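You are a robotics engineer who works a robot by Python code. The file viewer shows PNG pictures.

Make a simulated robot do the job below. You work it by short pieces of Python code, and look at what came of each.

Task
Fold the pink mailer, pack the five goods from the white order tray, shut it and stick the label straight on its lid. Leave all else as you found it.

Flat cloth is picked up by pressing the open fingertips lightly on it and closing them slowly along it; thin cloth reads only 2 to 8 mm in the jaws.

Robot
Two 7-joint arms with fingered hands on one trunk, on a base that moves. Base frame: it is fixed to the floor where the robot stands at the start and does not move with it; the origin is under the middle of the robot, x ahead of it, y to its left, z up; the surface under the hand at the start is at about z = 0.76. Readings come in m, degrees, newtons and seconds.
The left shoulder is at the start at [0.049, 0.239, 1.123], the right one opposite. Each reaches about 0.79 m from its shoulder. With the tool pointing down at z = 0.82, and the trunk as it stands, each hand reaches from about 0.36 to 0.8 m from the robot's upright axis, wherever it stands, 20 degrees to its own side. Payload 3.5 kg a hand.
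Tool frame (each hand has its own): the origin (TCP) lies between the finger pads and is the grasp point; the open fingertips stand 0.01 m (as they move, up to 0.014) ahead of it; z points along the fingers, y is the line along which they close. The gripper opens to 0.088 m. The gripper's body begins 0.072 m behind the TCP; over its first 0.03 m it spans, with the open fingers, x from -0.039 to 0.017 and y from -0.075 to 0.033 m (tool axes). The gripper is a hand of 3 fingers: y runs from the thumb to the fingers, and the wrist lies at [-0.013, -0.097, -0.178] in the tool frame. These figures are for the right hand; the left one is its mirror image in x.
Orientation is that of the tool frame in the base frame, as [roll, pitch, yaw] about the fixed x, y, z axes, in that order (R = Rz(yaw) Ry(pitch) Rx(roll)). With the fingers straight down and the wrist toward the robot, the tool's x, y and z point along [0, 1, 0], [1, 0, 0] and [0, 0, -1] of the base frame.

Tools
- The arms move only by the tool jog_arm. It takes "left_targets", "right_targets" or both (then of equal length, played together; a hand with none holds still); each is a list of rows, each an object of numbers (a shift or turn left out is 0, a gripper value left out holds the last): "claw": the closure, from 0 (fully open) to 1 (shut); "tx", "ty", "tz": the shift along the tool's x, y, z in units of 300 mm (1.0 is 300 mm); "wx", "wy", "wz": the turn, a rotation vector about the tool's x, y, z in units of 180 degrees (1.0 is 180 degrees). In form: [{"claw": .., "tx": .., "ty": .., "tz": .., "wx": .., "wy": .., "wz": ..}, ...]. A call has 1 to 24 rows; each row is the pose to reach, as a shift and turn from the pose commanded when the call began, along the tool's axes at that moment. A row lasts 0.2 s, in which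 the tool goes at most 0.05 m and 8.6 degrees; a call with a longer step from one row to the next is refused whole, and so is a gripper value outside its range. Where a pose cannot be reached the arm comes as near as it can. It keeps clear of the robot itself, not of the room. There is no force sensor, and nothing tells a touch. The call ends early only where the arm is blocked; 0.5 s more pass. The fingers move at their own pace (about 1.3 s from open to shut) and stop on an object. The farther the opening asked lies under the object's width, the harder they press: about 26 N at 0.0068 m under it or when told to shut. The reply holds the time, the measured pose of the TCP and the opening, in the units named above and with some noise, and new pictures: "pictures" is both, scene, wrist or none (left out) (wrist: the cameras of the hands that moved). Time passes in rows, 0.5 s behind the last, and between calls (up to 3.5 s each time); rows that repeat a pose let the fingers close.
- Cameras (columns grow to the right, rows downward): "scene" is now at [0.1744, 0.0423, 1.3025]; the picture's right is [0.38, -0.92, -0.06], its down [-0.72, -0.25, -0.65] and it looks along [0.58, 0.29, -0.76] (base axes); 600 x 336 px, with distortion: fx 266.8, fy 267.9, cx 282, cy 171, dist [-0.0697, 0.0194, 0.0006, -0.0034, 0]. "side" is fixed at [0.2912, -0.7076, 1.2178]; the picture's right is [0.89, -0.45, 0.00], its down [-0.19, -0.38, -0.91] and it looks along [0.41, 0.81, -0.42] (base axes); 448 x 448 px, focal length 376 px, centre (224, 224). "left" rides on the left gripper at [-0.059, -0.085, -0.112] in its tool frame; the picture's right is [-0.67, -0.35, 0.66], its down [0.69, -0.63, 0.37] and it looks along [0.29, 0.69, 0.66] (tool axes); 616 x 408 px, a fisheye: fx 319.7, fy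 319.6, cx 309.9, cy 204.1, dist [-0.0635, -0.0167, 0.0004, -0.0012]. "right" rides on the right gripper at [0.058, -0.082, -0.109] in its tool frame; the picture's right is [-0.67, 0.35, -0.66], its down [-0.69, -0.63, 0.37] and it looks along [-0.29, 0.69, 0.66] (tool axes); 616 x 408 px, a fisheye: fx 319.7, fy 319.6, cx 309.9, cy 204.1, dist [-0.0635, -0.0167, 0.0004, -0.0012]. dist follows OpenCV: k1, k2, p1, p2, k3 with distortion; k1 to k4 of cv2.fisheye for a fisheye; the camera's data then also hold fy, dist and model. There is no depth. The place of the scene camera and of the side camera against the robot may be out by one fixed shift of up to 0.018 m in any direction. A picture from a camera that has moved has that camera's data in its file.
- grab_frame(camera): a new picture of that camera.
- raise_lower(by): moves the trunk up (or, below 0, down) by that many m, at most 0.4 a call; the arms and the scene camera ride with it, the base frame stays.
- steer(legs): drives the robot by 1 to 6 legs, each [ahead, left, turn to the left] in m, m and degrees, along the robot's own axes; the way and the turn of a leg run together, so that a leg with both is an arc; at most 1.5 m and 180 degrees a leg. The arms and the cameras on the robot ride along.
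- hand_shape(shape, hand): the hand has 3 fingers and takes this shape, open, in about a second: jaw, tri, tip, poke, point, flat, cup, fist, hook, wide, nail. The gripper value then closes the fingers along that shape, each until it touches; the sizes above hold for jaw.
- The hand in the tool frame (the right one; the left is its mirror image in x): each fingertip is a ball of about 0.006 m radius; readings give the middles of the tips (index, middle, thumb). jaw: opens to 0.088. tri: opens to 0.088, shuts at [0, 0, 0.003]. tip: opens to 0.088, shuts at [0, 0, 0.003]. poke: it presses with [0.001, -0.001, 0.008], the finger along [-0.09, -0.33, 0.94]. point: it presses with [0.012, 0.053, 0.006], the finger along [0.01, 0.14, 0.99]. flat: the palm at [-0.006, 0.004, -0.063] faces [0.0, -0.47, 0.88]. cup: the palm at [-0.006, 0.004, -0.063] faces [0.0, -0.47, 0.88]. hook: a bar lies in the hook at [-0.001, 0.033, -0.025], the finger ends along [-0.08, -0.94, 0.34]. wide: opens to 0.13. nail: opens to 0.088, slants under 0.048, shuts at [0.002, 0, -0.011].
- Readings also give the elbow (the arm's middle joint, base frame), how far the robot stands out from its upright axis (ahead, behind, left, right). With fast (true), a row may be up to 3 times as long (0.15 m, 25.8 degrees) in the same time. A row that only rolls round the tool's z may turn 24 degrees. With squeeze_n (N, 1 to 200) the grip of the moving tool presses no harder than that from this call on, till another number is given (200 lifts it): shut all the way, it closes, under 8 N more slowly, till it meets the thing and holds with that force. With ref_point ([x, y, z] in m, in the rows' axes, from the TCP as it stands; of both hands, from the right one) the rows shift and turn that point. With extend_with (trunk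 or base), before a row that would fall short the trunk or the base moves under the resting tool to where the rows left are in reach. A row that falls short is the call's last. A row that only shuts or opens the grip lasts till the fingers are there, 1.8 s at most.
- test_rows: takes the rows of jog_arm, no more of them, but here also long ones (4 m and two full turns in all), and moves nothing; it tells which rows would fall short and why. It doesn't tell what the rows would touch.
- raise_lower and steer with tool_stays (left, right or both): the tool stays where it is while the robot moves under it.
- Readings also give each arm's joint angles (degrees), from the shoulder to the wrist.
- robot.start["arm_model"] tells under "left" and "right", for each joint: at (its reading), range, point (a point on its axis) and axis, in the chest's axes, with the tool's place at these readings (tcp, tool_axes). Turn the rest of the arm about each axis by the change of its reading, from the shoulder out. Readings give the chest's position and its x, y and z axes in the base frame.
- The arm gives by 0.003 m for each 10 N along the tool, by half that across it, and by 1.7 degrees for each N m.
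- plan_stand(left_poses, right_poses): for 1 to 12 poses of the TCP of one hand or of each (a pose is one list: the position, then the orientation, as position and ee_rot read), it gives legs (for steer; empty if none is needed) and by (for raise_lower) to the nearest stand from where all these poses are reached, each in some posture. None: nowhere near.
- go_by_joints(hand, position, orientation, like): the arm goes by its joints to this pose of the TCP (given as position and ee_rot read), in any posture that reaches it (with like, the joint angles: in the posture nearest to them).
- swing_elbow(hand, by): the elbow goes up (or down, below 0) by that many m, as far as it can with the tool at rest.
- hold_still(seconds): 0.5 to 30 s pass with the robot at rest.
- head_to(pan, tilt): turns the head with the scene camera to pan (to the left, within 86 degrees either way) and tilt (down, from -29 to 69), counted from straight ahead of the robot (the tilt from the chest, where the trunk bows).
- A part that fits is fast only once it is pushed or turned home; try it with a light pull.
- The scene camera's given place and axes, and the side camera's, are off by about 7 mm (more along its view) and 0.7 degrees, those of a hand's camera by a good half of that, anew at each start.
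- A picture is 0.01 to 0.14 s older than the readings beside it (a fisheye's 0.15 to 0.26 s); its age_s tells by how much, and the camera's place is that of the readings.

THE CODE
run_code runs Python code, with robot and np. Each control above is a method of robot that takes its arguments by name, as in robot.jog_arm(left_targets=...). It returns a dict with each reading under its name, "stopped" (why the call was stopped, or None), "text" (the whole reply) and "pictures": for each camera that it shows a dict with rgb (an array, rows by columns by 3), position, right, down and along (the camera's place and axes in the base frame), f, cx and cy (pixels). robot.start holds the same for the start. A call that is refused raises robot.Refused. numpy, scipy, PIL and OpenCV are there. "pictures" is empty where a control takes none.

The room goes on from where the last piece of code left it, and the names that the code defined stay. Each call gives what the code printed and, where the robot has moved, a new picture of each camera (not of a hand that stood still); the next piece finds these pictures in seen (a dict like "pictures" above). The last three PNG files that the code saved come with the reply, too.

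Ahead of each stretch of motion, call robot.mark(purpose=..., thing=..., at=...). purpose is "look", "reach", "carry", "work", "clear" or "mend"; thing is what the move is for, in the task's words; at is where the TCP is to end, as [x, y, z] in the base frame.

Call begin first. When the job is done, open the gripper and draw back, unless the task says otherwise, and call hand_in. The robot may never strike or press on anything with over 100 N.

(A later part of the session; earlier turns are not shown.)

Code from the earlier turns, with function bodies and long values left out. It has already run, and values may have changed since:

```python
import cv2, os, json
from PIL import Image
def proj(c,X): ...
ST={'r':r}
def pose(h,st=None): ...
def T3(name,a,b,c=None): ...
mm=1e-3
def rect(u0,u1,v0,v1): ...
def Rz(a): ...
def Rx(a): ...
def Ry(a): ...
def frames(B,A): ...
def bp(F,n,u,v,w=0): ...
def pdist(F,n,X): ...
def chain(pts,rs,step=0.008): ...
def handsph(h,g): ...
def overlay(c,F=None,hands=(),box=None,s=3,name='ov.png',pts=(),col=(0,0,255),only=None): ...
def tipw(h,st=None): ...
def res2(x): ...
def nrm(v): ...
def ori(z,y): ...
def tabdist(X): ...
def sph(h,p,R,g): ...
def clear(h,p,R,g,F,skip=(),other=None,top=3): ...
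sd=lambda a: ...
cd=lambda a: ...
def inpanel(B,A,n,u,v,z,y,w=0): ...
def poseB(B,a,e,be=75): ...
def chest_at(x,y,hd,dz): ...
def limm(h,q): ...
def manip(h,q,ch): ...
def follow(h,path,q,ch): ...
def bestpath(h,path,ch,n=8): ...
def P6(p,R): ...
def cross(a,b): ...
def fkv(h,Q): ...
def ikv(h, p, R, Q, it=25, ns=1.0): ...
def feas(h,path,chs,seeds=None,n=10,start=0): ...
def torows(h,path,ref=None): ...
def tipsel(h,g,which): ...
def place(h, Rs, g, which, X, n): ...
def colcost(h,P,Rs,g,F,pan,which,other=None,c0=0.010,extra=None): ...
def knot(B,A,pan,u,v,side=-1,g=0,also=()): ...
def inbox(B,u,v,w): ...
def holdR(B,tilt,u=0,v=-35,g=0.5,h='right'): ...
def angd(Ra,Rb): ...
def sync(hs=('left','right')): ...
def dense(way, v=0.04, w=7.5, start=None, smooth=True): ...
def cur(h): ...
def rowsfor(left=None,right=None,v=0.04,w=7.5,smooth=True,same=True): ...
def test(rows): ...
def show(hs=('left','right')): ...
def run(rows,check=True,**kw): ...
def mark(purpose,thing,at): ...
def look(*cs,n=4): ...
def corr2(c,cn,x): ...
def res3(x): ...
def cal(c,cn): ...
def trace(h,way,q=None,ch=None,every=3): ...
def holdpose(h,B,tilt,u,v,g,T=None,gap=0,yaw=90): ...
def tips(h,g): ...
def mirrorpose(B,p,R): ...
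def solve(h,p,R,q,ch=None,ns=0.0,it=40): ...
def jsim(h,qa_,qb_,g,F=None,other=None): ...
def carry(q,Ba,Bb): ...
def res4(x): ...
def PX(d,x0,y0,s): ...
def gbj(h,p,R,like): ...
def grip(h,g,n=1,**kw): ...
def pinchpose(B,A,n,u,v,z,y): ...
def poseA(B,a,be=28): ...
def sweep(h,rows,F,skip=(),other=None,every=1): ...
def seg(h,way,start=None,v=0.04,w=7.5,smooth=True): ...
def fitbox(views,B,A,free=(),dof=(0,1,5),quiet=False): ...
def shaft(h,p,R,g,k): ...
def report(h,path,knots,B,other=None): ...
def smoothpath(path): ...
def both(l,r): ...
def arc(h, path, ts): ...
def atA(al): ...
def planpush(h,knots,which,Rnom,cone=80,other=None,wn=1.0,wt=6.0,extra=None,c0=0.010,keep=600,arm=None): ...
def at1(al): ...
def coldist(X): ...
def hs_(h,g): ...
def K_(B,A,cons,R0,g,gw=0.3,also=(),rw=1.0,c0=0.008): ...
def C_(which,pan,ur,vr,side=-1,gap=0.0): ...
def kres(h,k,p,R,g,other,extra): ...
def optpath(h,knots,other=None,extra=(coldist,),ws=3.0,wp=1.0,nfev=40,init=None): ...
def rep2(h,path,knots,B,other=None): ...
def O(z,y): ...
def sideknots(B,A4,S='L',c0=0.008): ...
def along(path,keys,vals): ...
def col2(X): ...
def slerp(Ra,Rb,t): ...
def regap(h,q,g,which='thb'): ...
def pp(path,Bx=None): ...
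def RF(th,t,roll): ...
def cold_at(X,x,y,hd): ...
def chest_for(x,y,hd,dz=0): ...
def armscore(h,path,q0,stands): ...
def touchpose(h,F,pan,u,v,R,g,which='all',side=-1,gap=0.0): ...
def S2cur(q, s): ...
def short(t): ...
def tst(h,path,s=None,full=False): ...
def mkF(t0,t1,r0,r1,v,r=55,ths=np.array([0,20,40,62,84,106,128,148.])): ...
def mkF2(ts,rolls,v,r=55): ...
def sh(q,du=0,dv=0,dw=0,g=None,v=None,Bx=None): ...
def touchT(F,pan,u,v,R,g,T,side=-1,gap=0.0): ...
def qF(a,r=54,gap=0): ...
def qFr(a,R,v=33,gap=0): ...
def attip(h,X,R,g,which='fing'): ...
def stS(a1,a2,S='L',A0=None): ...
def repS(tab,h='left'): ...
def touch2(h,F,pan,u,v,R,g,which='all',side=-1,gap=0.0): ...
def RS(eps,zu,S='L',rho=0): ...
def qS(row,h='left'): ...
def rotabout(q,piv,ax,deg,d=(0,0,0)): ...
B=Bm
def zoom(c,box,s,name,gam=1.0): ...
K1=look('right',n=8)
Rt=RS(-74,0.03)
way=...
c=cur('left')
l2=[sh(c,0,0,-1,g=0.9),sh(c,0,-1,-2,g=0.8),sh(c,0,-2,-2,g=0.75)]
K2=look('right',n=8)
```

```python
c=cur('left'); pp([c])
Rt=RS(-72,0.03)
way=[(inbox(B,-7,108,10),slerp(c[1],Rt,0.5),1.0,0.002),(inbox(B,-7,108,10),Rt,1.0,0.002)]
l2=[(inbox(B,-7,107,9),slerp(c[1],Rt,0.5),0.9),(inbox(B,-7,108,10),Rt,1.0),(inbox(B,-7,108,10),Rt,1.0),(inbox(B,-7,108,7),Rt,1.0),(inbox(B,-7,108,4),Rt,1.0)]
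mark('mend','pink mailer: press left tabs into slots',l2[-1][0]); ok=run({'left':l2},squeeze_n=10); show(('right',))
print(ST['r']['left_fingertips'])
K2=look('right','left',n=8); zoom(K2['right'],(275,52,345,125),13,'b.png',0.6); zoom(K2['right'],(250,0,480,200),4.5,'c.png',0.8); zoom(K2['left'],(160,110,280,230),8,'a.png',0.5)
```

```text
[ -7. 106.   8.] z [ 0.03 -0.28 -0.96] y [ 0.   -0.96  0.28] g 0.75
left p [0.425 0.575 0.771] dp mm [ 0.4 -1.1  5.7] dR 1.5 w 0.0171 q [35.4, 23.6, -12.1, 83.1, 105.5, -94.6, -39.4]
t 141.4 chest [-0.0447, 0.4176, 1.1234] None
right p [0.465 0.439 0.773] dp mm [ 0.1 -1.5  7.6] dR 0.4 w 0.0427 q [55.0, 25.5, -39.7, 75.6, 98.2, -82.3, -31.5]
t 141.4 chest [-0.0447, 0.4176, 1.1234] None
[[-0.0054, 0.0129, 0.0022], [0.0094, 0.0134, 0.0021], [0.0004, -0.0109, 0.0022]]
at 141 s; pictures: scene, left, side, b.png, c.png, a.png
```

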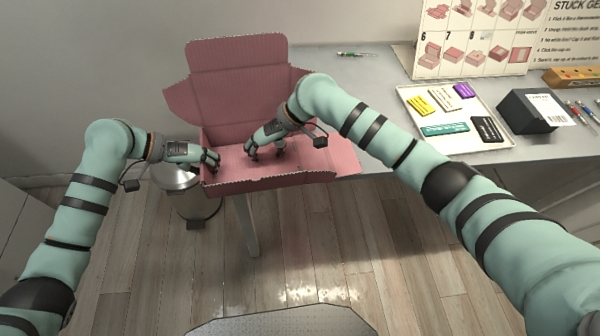

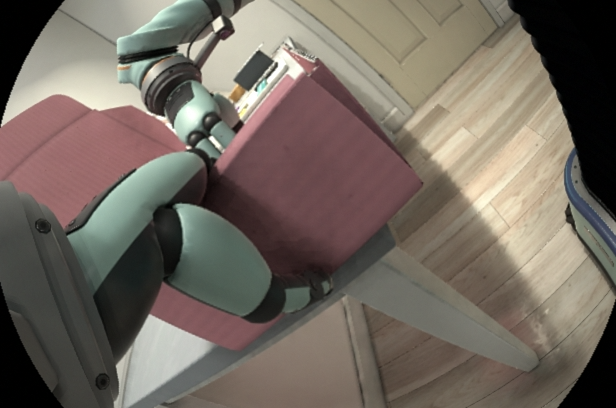

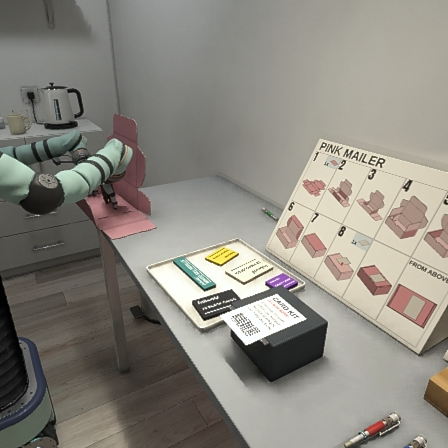

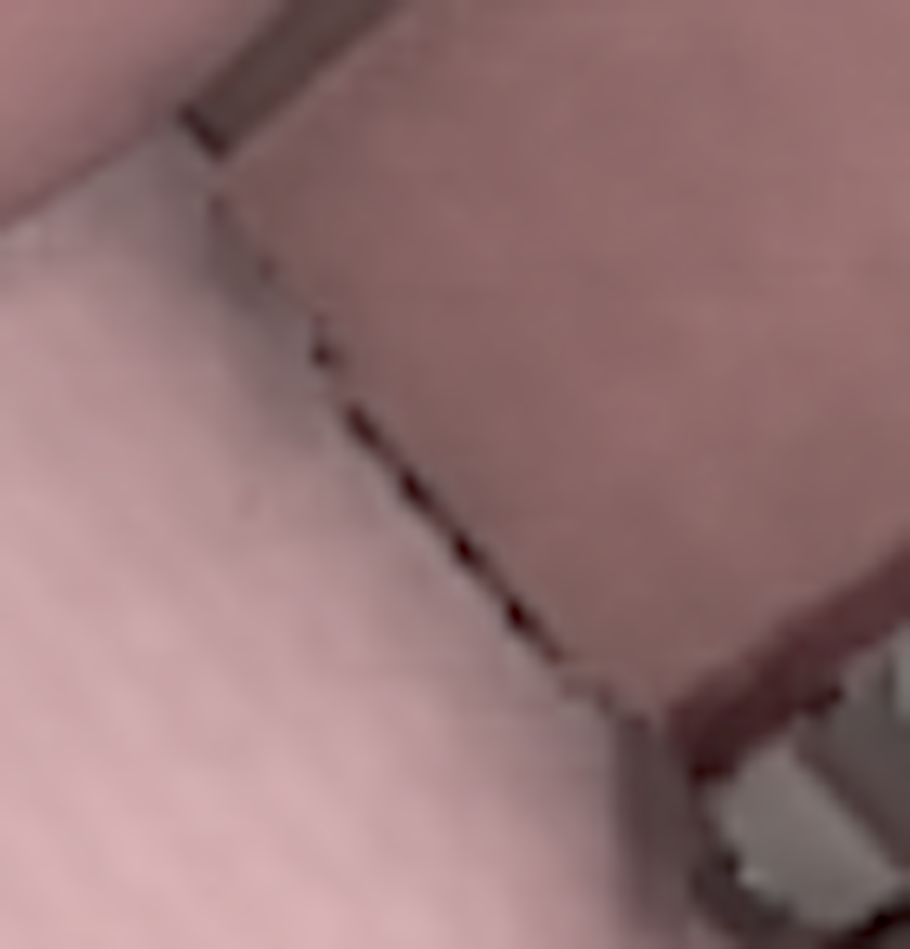

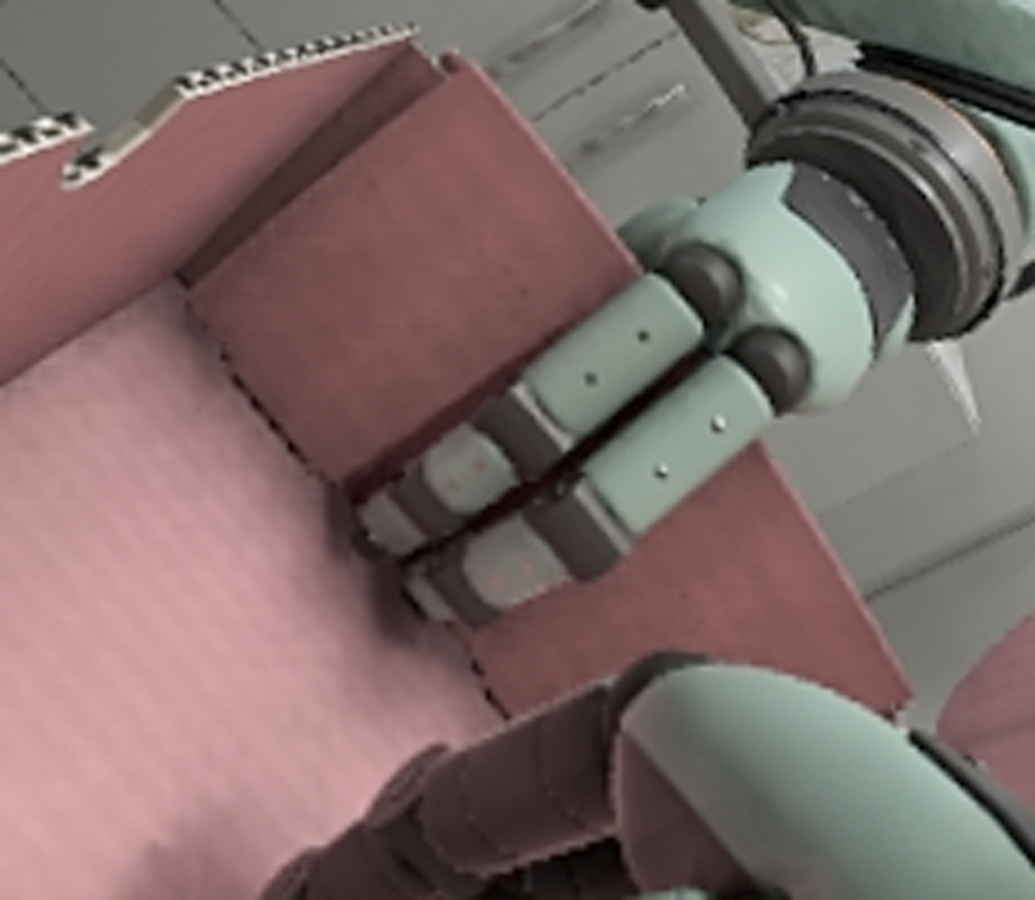

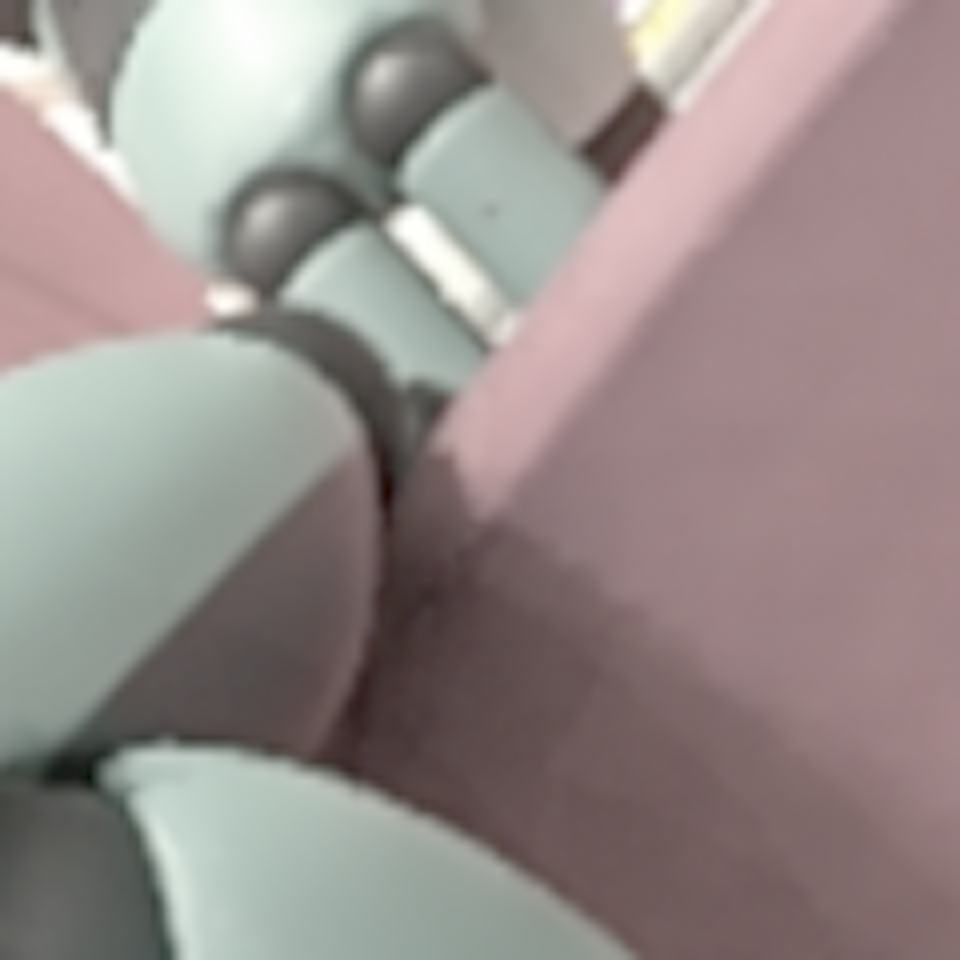

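```python
c=cur('left')
l2=[sh(c,0,1,0),sh(c,0,1.5,-1),sh(c,0,1.5,-2)]
ok=run({'left':l2},squeeze_n=200); show(('right',))
print(ST['r']['left_fingertips'])
K2=look('right','left',n=8); zoom(K2['right'],(275,52,345,125),13,'b.png',0.6); zoom(K2['right'],(250,0,480,200),4.5,'c.png',0.8)
```

```text
left p [0.424 0.577 0.769] dp mm [-0.3 -0.6  5.8] dR 2.7 w 0.0134 q [35.6, 23.9, -12.6, 83.3, 104.6, -94.6, -38.6]
t 142.5 chest [-0.045, 0.4166, 1.1236] None
right p [0.465 0.438 0.773] dp mm [-0.  -1.9  7.6] dR 0.6 w 0.0438 q [55.2, 25.5, -39.8, 75.4, 98.0, -82.4, -31.4]
t 142.5 chest [-0.045, 0.4166, 1.1236] None
[[-0.0051, 0.0073, 0.0016], [0.0099, 0.0089, 0.0013], [0.0003, -0.0078, 0.0007]]
at 142 s; pictures: scene, left, side, b.png, c.png
```

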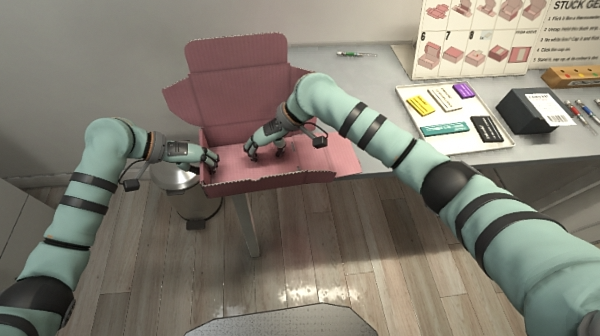

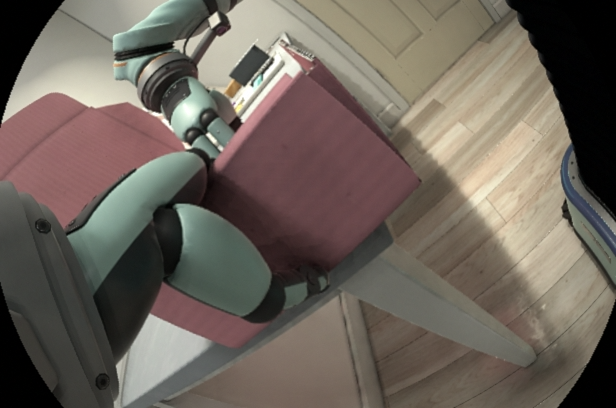

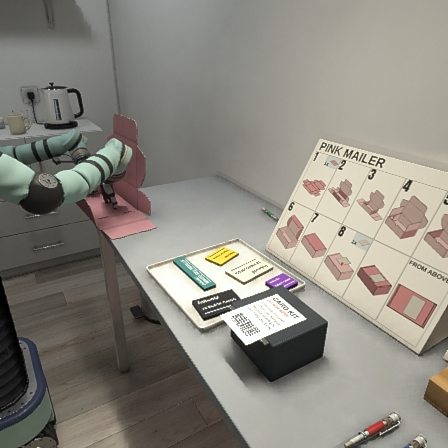

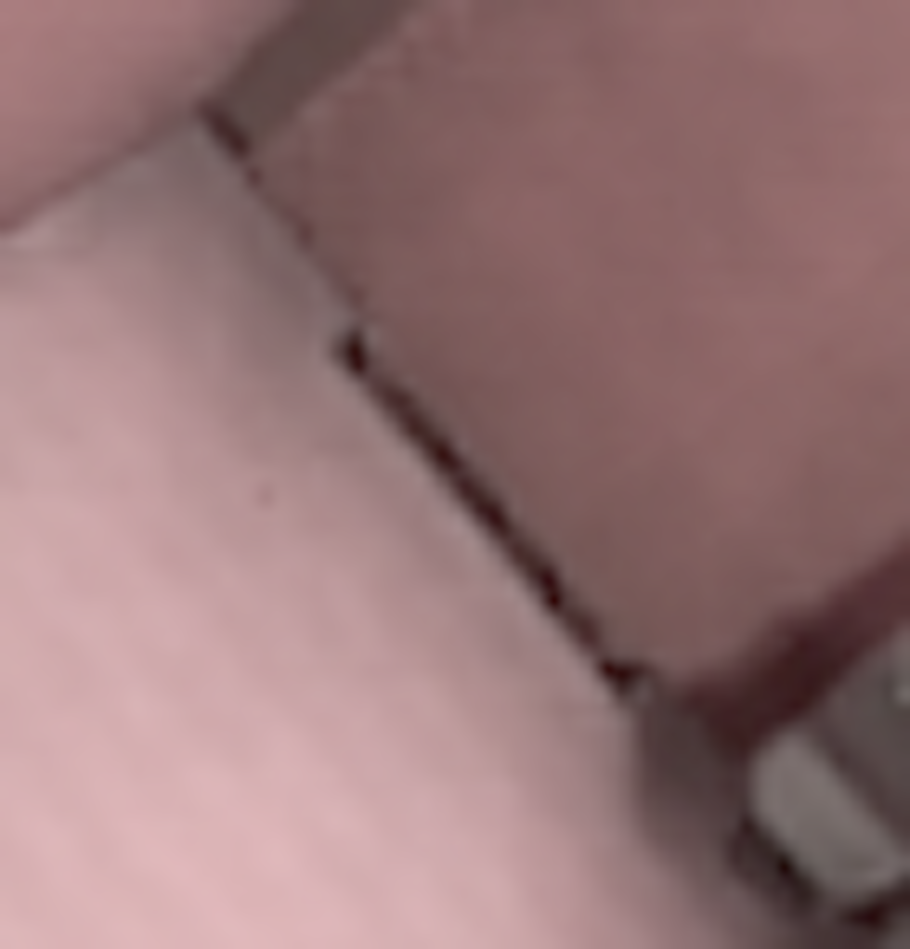

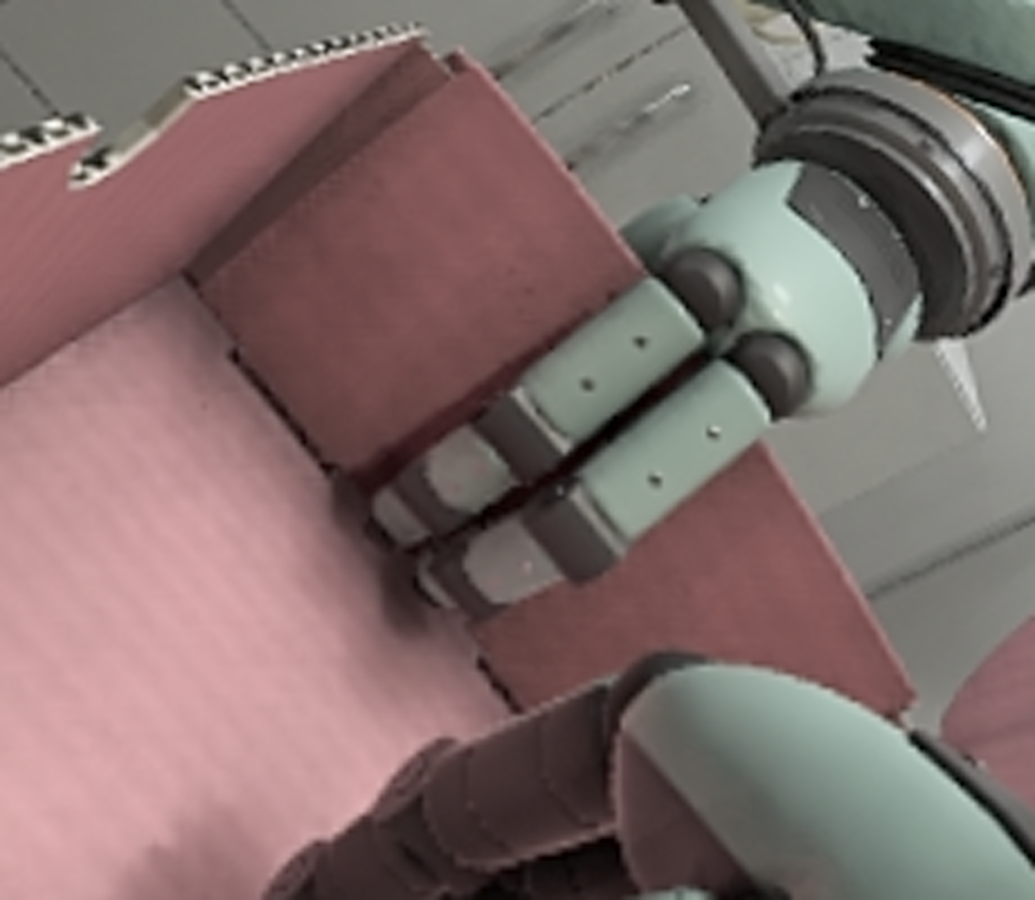

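```python
c=cur('left')
l2=[sh(c,0,0,0,g=0.88),sh(c,0,0,0,g=0.76),sh(c,0,0,0,g=0.66),sh(c,0,0,0,g=0.66)]
mark('work','pink mailer: test left tabs',l2[-1][0]); ok=run({'left':l2}); show(('right',))
print(ST['r']['left_fingertips'])
K2=look('right','left',n=8); zoom(K2['right'],(275,52,345,125),13,'b.png',0.6); zoom(K2['right'],(250,0,480,200),4.5,'c.png',0.8)
```

```text
left p [0.424 0.577 0.769] dp mm [-0.4 -0.5  5.7] dR 0.6 w 0.0377 q [35.3, 23.5, -11.8, 82.4, 106.2, -94.6, -40.3]
t 144.4 chest [-0.0442, 0.4169, 1.1219] None
right p [0.464 0.44  0.773] dp mm [-0.3 -0.2  7.2] dR 0.5 w 0.0442 q [55.2, 25.4, -39.8, 75.5, 98.1, -82.4, -31.5]
t 144.4 chest [-0.0442, 0.4169, 1.1219] None
[[-0.0054, 0.0288, 0.0029], [0.009, 0.0267, 0.0025], [0.0001, -0.0224, 0.002]]
at 145 s; pictures: scene, left, side, b.png, c.png
```

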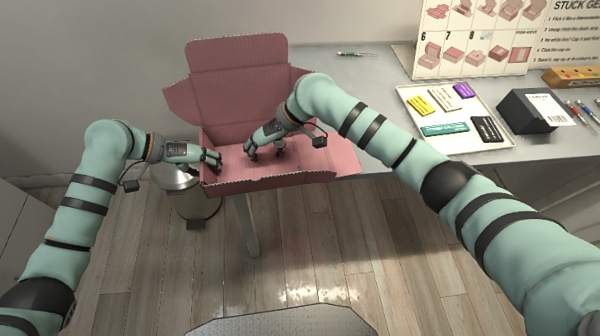

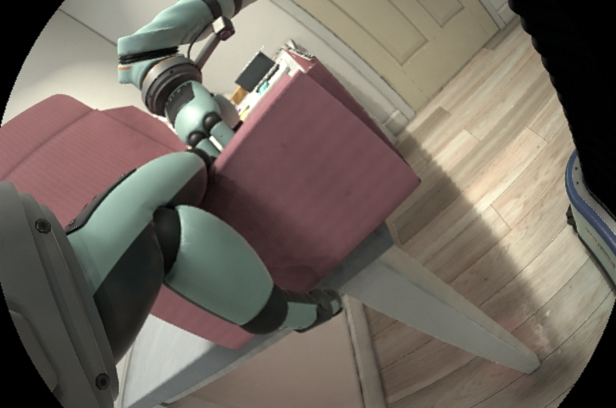

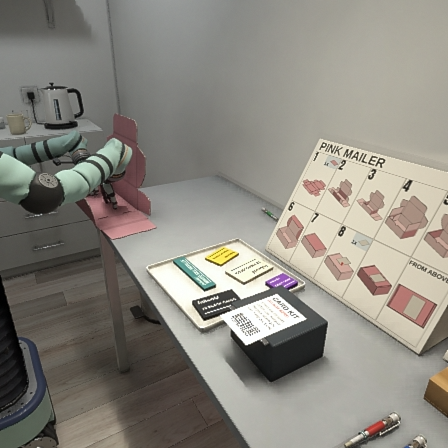

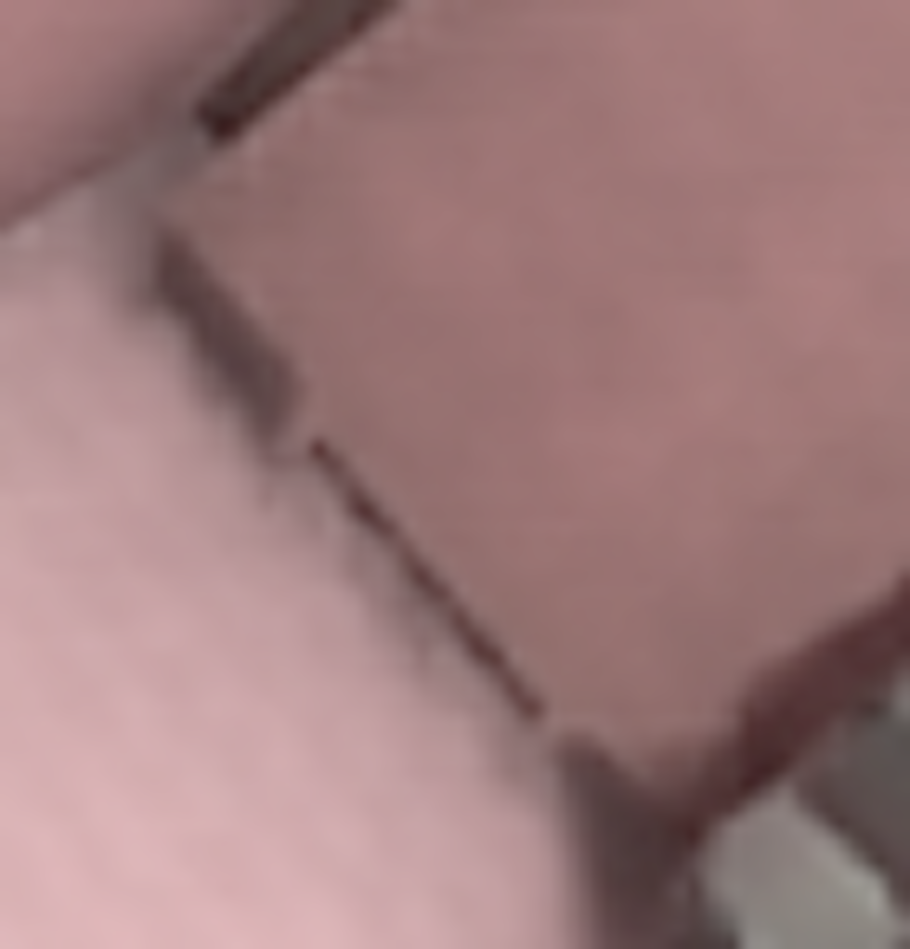

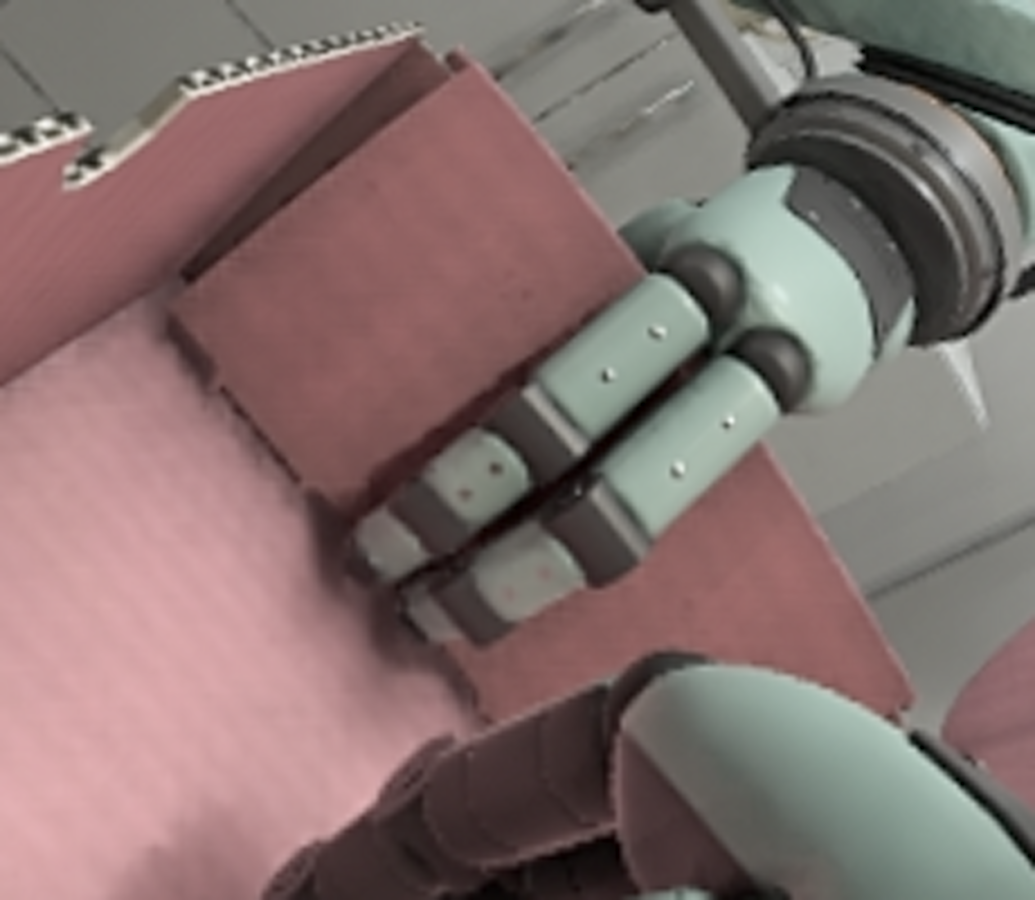

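```python
K=look('scene','right','left',n=16)
zoom(K['scene'],(185,115,255,205),10,'a.png',0.7)
zoom(K['right'],(310,95,380,165),13,'b.png',0.6)
zoom(K['left'],(250,30,350,130),10,'c.png',0.7)
T=tipw('left'); print(np.round((T-B[0])@B[1]*1000,1))
```

```text
[[-12.6  80.6  13.4]
 [  1.7  83.   13.6]
 [ -7.4 129.8  -0.9]]
at 145 s; pictures: a.png, b.png, c.png
```

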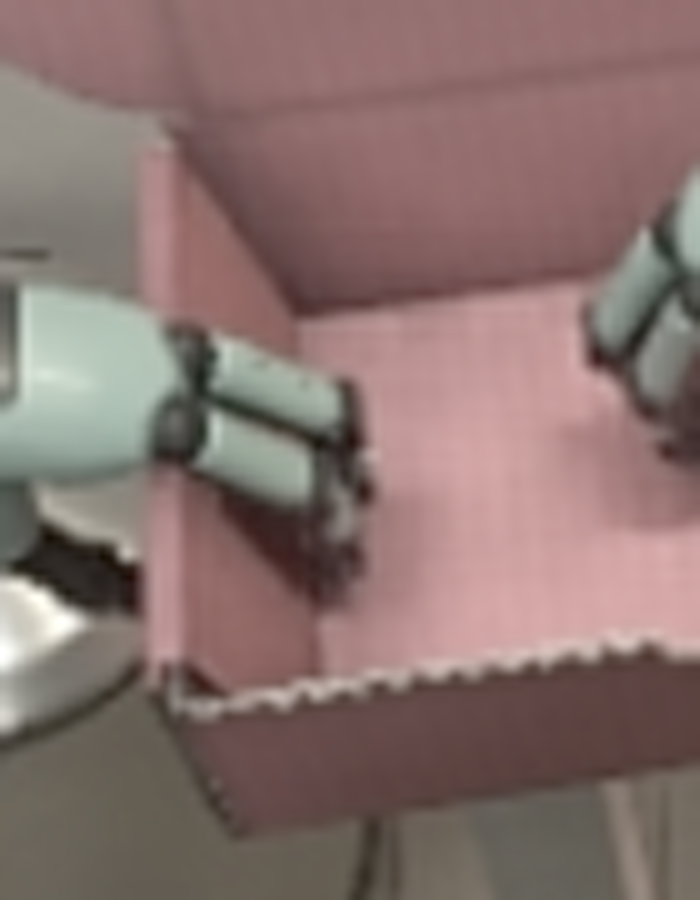

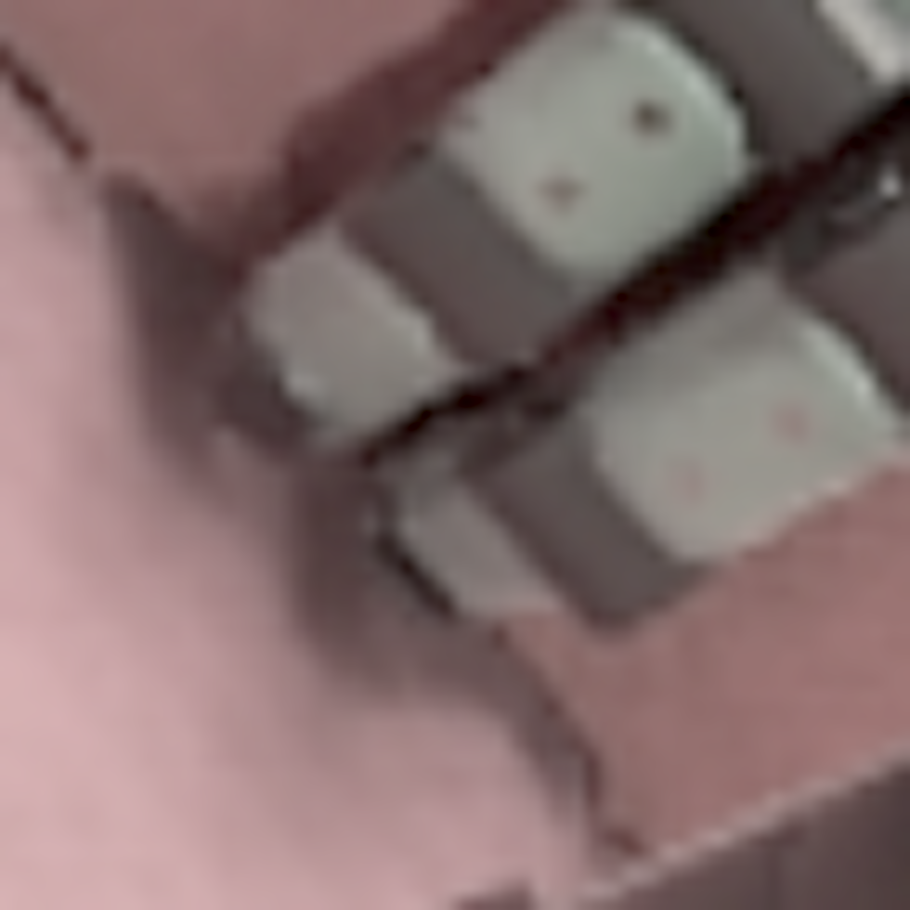

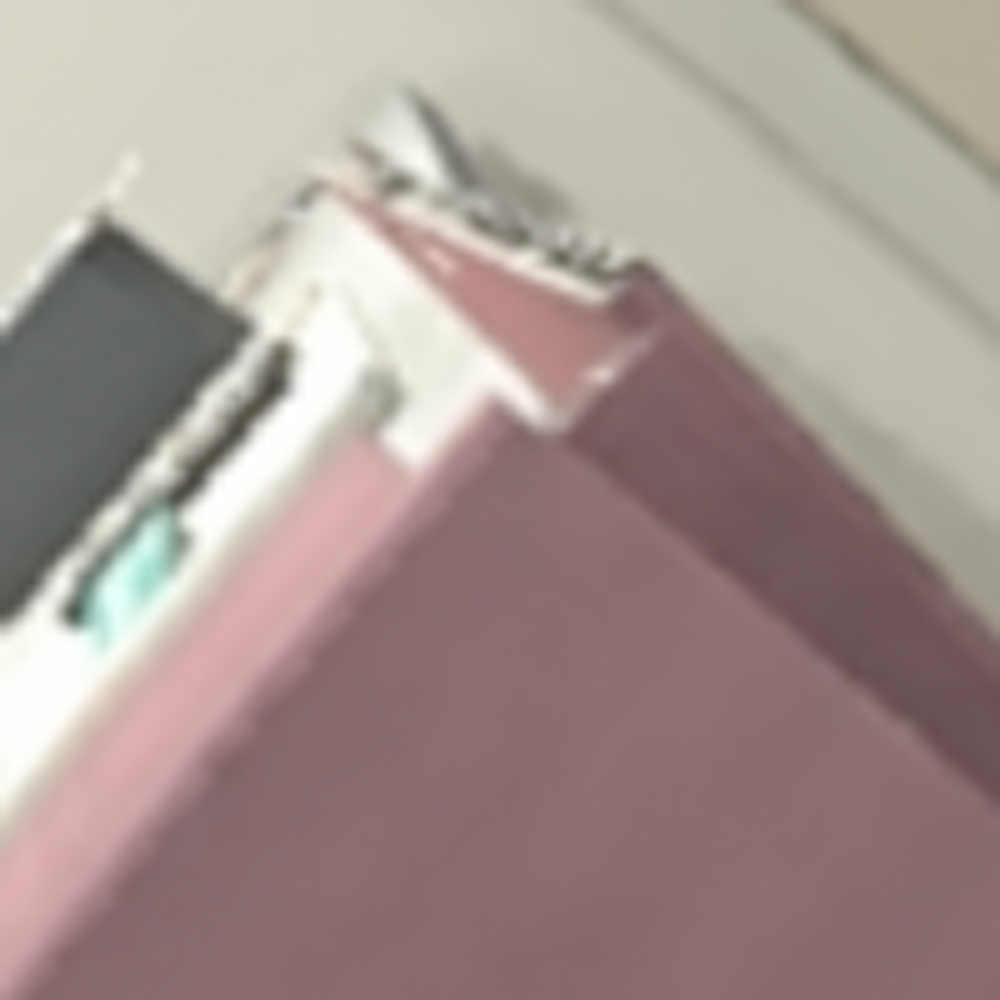

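```python
def orthoB(c,w,ur,vr,res=0.1,name='a.png',gam=0.8,grid=5,Bx=None):
    Bx=Bx or B
    U=np.arange(ur[1],ur[0],-res); V=np.arange(vr[1],vr[0],-res); uu,vv=np.meshgrid(U,V,indexing='ij')
    X=Bx[0]+(np.stack([uu.ravel(),vv.ravel(),np.full(uu.size,w)],1)*mm)@Bx[1].T
    uv=proj(c,X).astype(np.float32); im=cv2.remap(np.asarray(c['rgb']).astype(np.float32),uv[:,0].reshape(uu.shape),uv[:,1].reshape(uu.shape),cv2.INTER_CUBIC)
    im=(255*(np.clip(im,0,255)/255)**gam).astype(np.uint8).copy()
    for u in np.arange(np.ceil(ur[0]/grid)*grid,ur[1],grid):
        y=int((ur[1]-u)/res); cv2.line(im,(0,y),(12,y),(0,0,255),1); cv2.putText(im,'%d'%u,(14,y+4),0,0.35,(0,0,255),1)
    for v in np.arange(np.ceil(vr[0]/grid)*grid,vr[1],grid):
        x=int((vr[1]-v)/res); cv2.line(im,(x,0),(x,12),(0,0,255),1); cv2.putText(im,'%d'%v,(x-12,24),0,0.35,(0,0,255),1)
    if name: Image.fromarray(im).save(name)
    return im
orthoB(K['right'],2.5,(-85,45),(-135,-75),res=0.12,name='a.png');
zoom(K['right'],(80,260,180,350),9,'b.png',0.7)
```

```text
at 145 s; pictures: a.png, b.png
```

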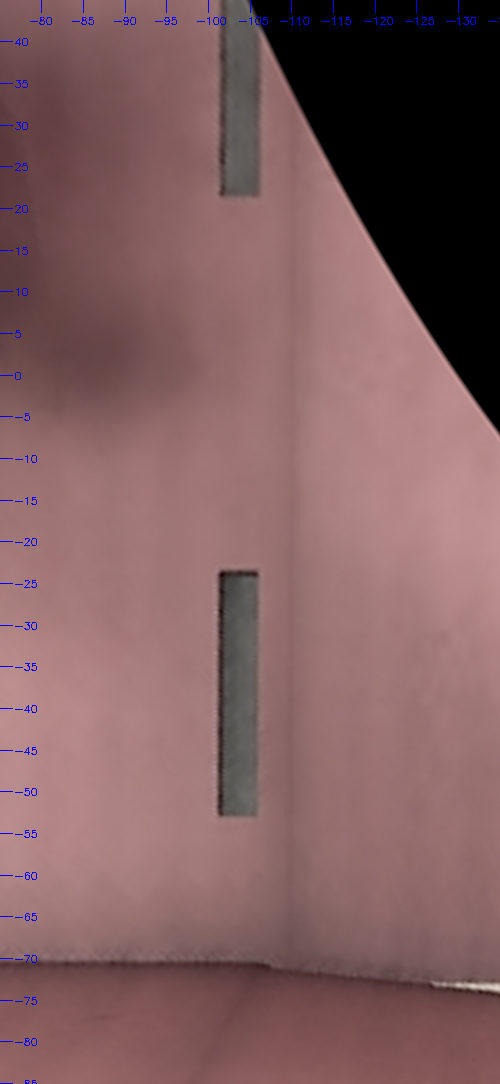

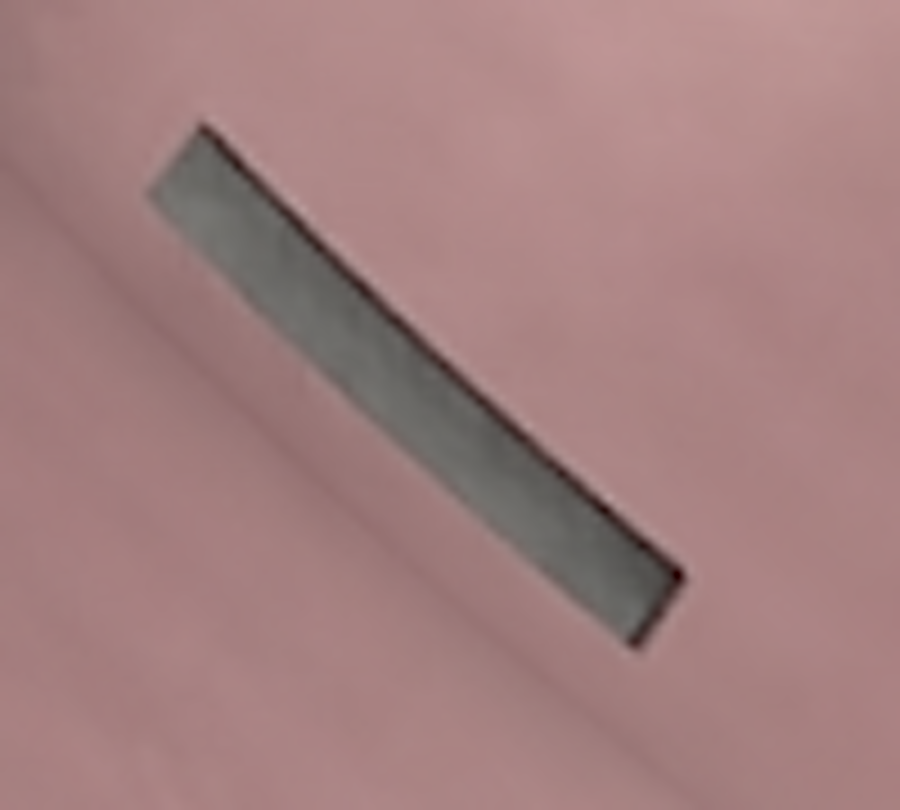

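```python
c=cur('left')
l2=[sh(c,0,0,0,g=0.5)]
ok=run({'left':l2}); show(('right',))
print(ST['r']['left_fingertips'])
K2=look('right','scene',n=8); zoom(K2['right'],(275,52,345,125),13,'b.png',0.6); zoom(K2['scene'],(185,115,255,205),10,'a.png',0.7)
```

```text
left p [0.424 0.578 0.769] dp mm [-0.4 -0.2  5.5] dR 0.6 w 0.0489 q [35.2, 23.5, -11.7, 82.4, 106.3, -94.6, -40.5]
t 145.9 chest [-0.044, 0.417, 1.1219] None
right p [0.464 0.44  0.773] dp mm [-0.3 -0.2  7.1] dR 0.4 w 0.0438 q [55.1, 25.5, -39.7, 75.4, 98.3, -82.3, -31.7]
t 145.9 chest [-0.044, 0.417, 1.1219] None
[[-0.0051, 0.0341, 0.0031], [0.0084, 0.0315, 0.003], [-0.0002, -0.0282, 0.0021]]
at 146 s; pictures: scene, left, side, b.png, a.png
```

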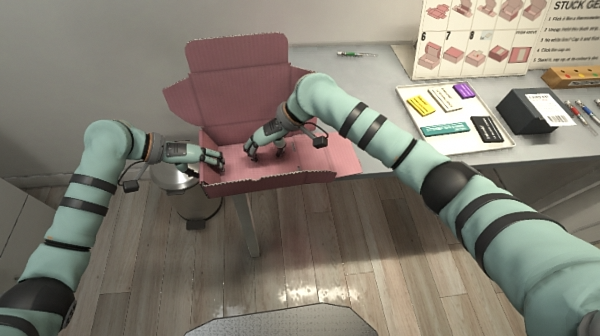

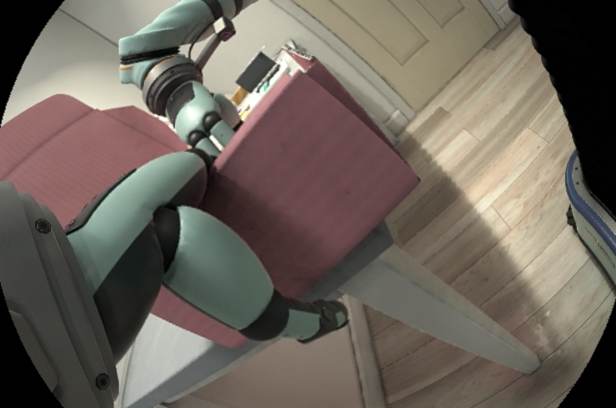

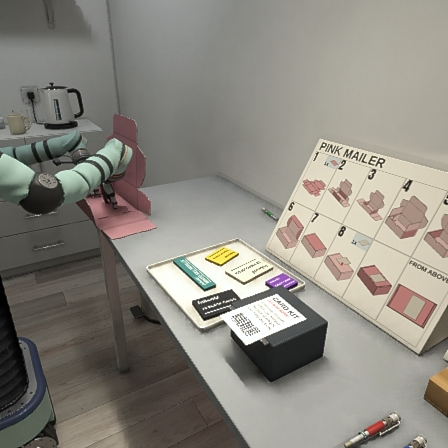

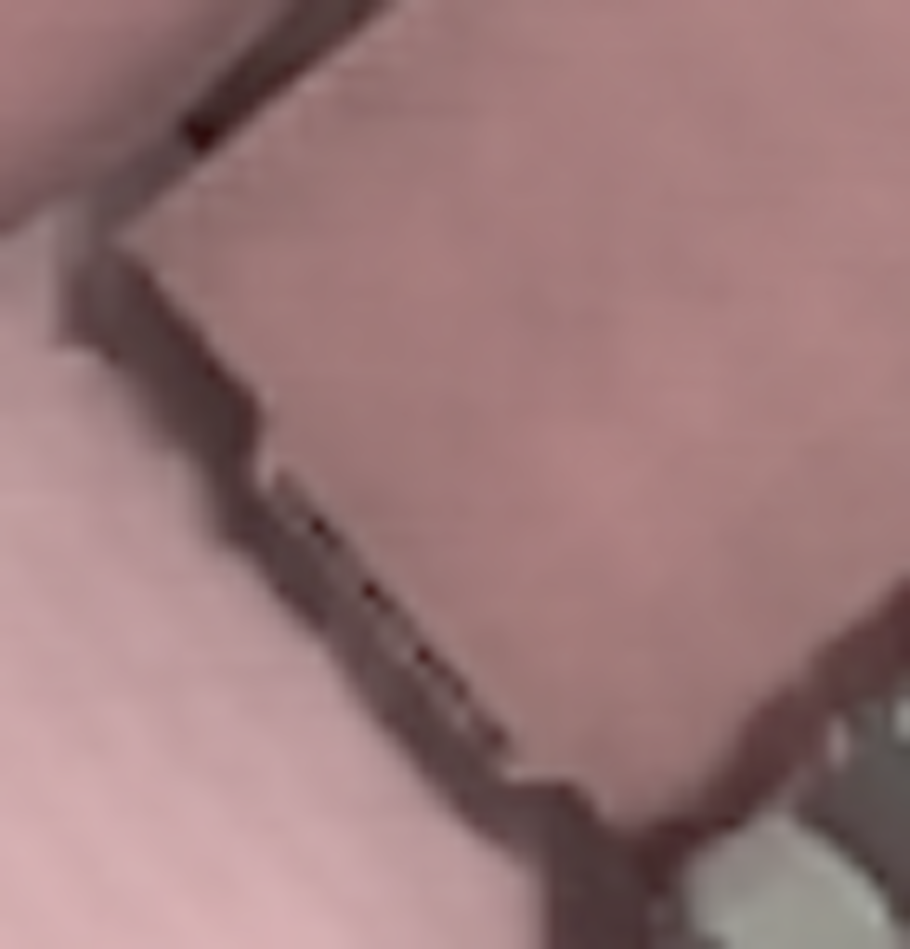

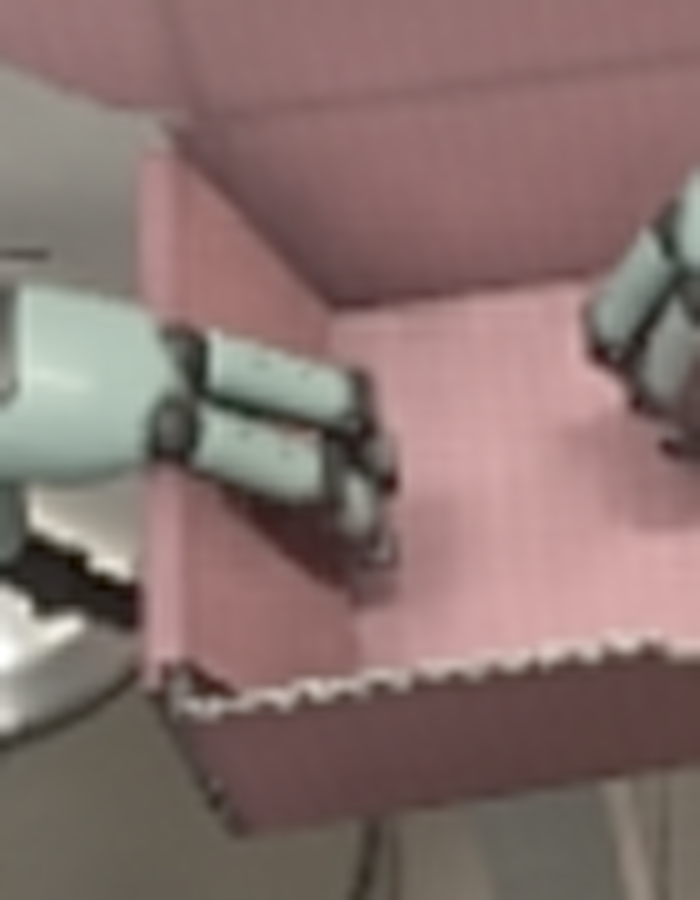

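```python
c=cur('left'); piv=inbox(B,-7,103,70)
l2=[rotabout(c,piv,B[1][:,0],-4*s,(0,0,-5*s)) for s in (0.33,0.66,1)]
pp([c,l2[-1]])
mark('mend','pink mailer: flatten top fold of left wall',l2[-1][0]); ok=run({'left':l2}); show(('right',))
print(ST['r']['left_fingertips'])
K2=look('right','scene','left',n=8); zoom(K2['right'],(275,52,345,125),13,'b.png',0.6); zoom(K2['right'],(250,0,480,200),4.5,'c.png',0.8); zoom(K2['left'],(250,30,350,130),10,'a.png',0.7)
```

```text
[ -7. 110.   2.] z [ 0.03 -0.31 -0.95] y [ 0.   -0.95  0.31] g 0.50
[ -7. 105.  -3.] z [ 0.03 -0.37 -0.93] y [ 0.   -0.93  0.37] g 0.50
left p [0.426 0.572 0.767] dp mm [ 1.3 -0.7  8.9] dR 0.3 w 0.0459 q [34.8, 22.1, -10.1, 79.8, 109.0, -93.9, -44.4]
t 147.1 chest [-0.0462, 0.4172, 1.1224] None
right p [0.464 0.44  0.773] dp mm [-0.5 -0.1  7.3] dR 0.7 w 0.0451 q [55.3, 25.3, -39.8, 75.2, 98.0, -82.4, -31.6]
t 147.1 chest [-0.0462, 0.4172, 1.1224] None
[[-0.0054, 0.0311, 0.0028], [0.0096, 0.029, 0.0034], [-0.0001, -0.0286, 0.0011]]
at 147 s; pictures: scene, left, side, b.png, c.png, a.png
```

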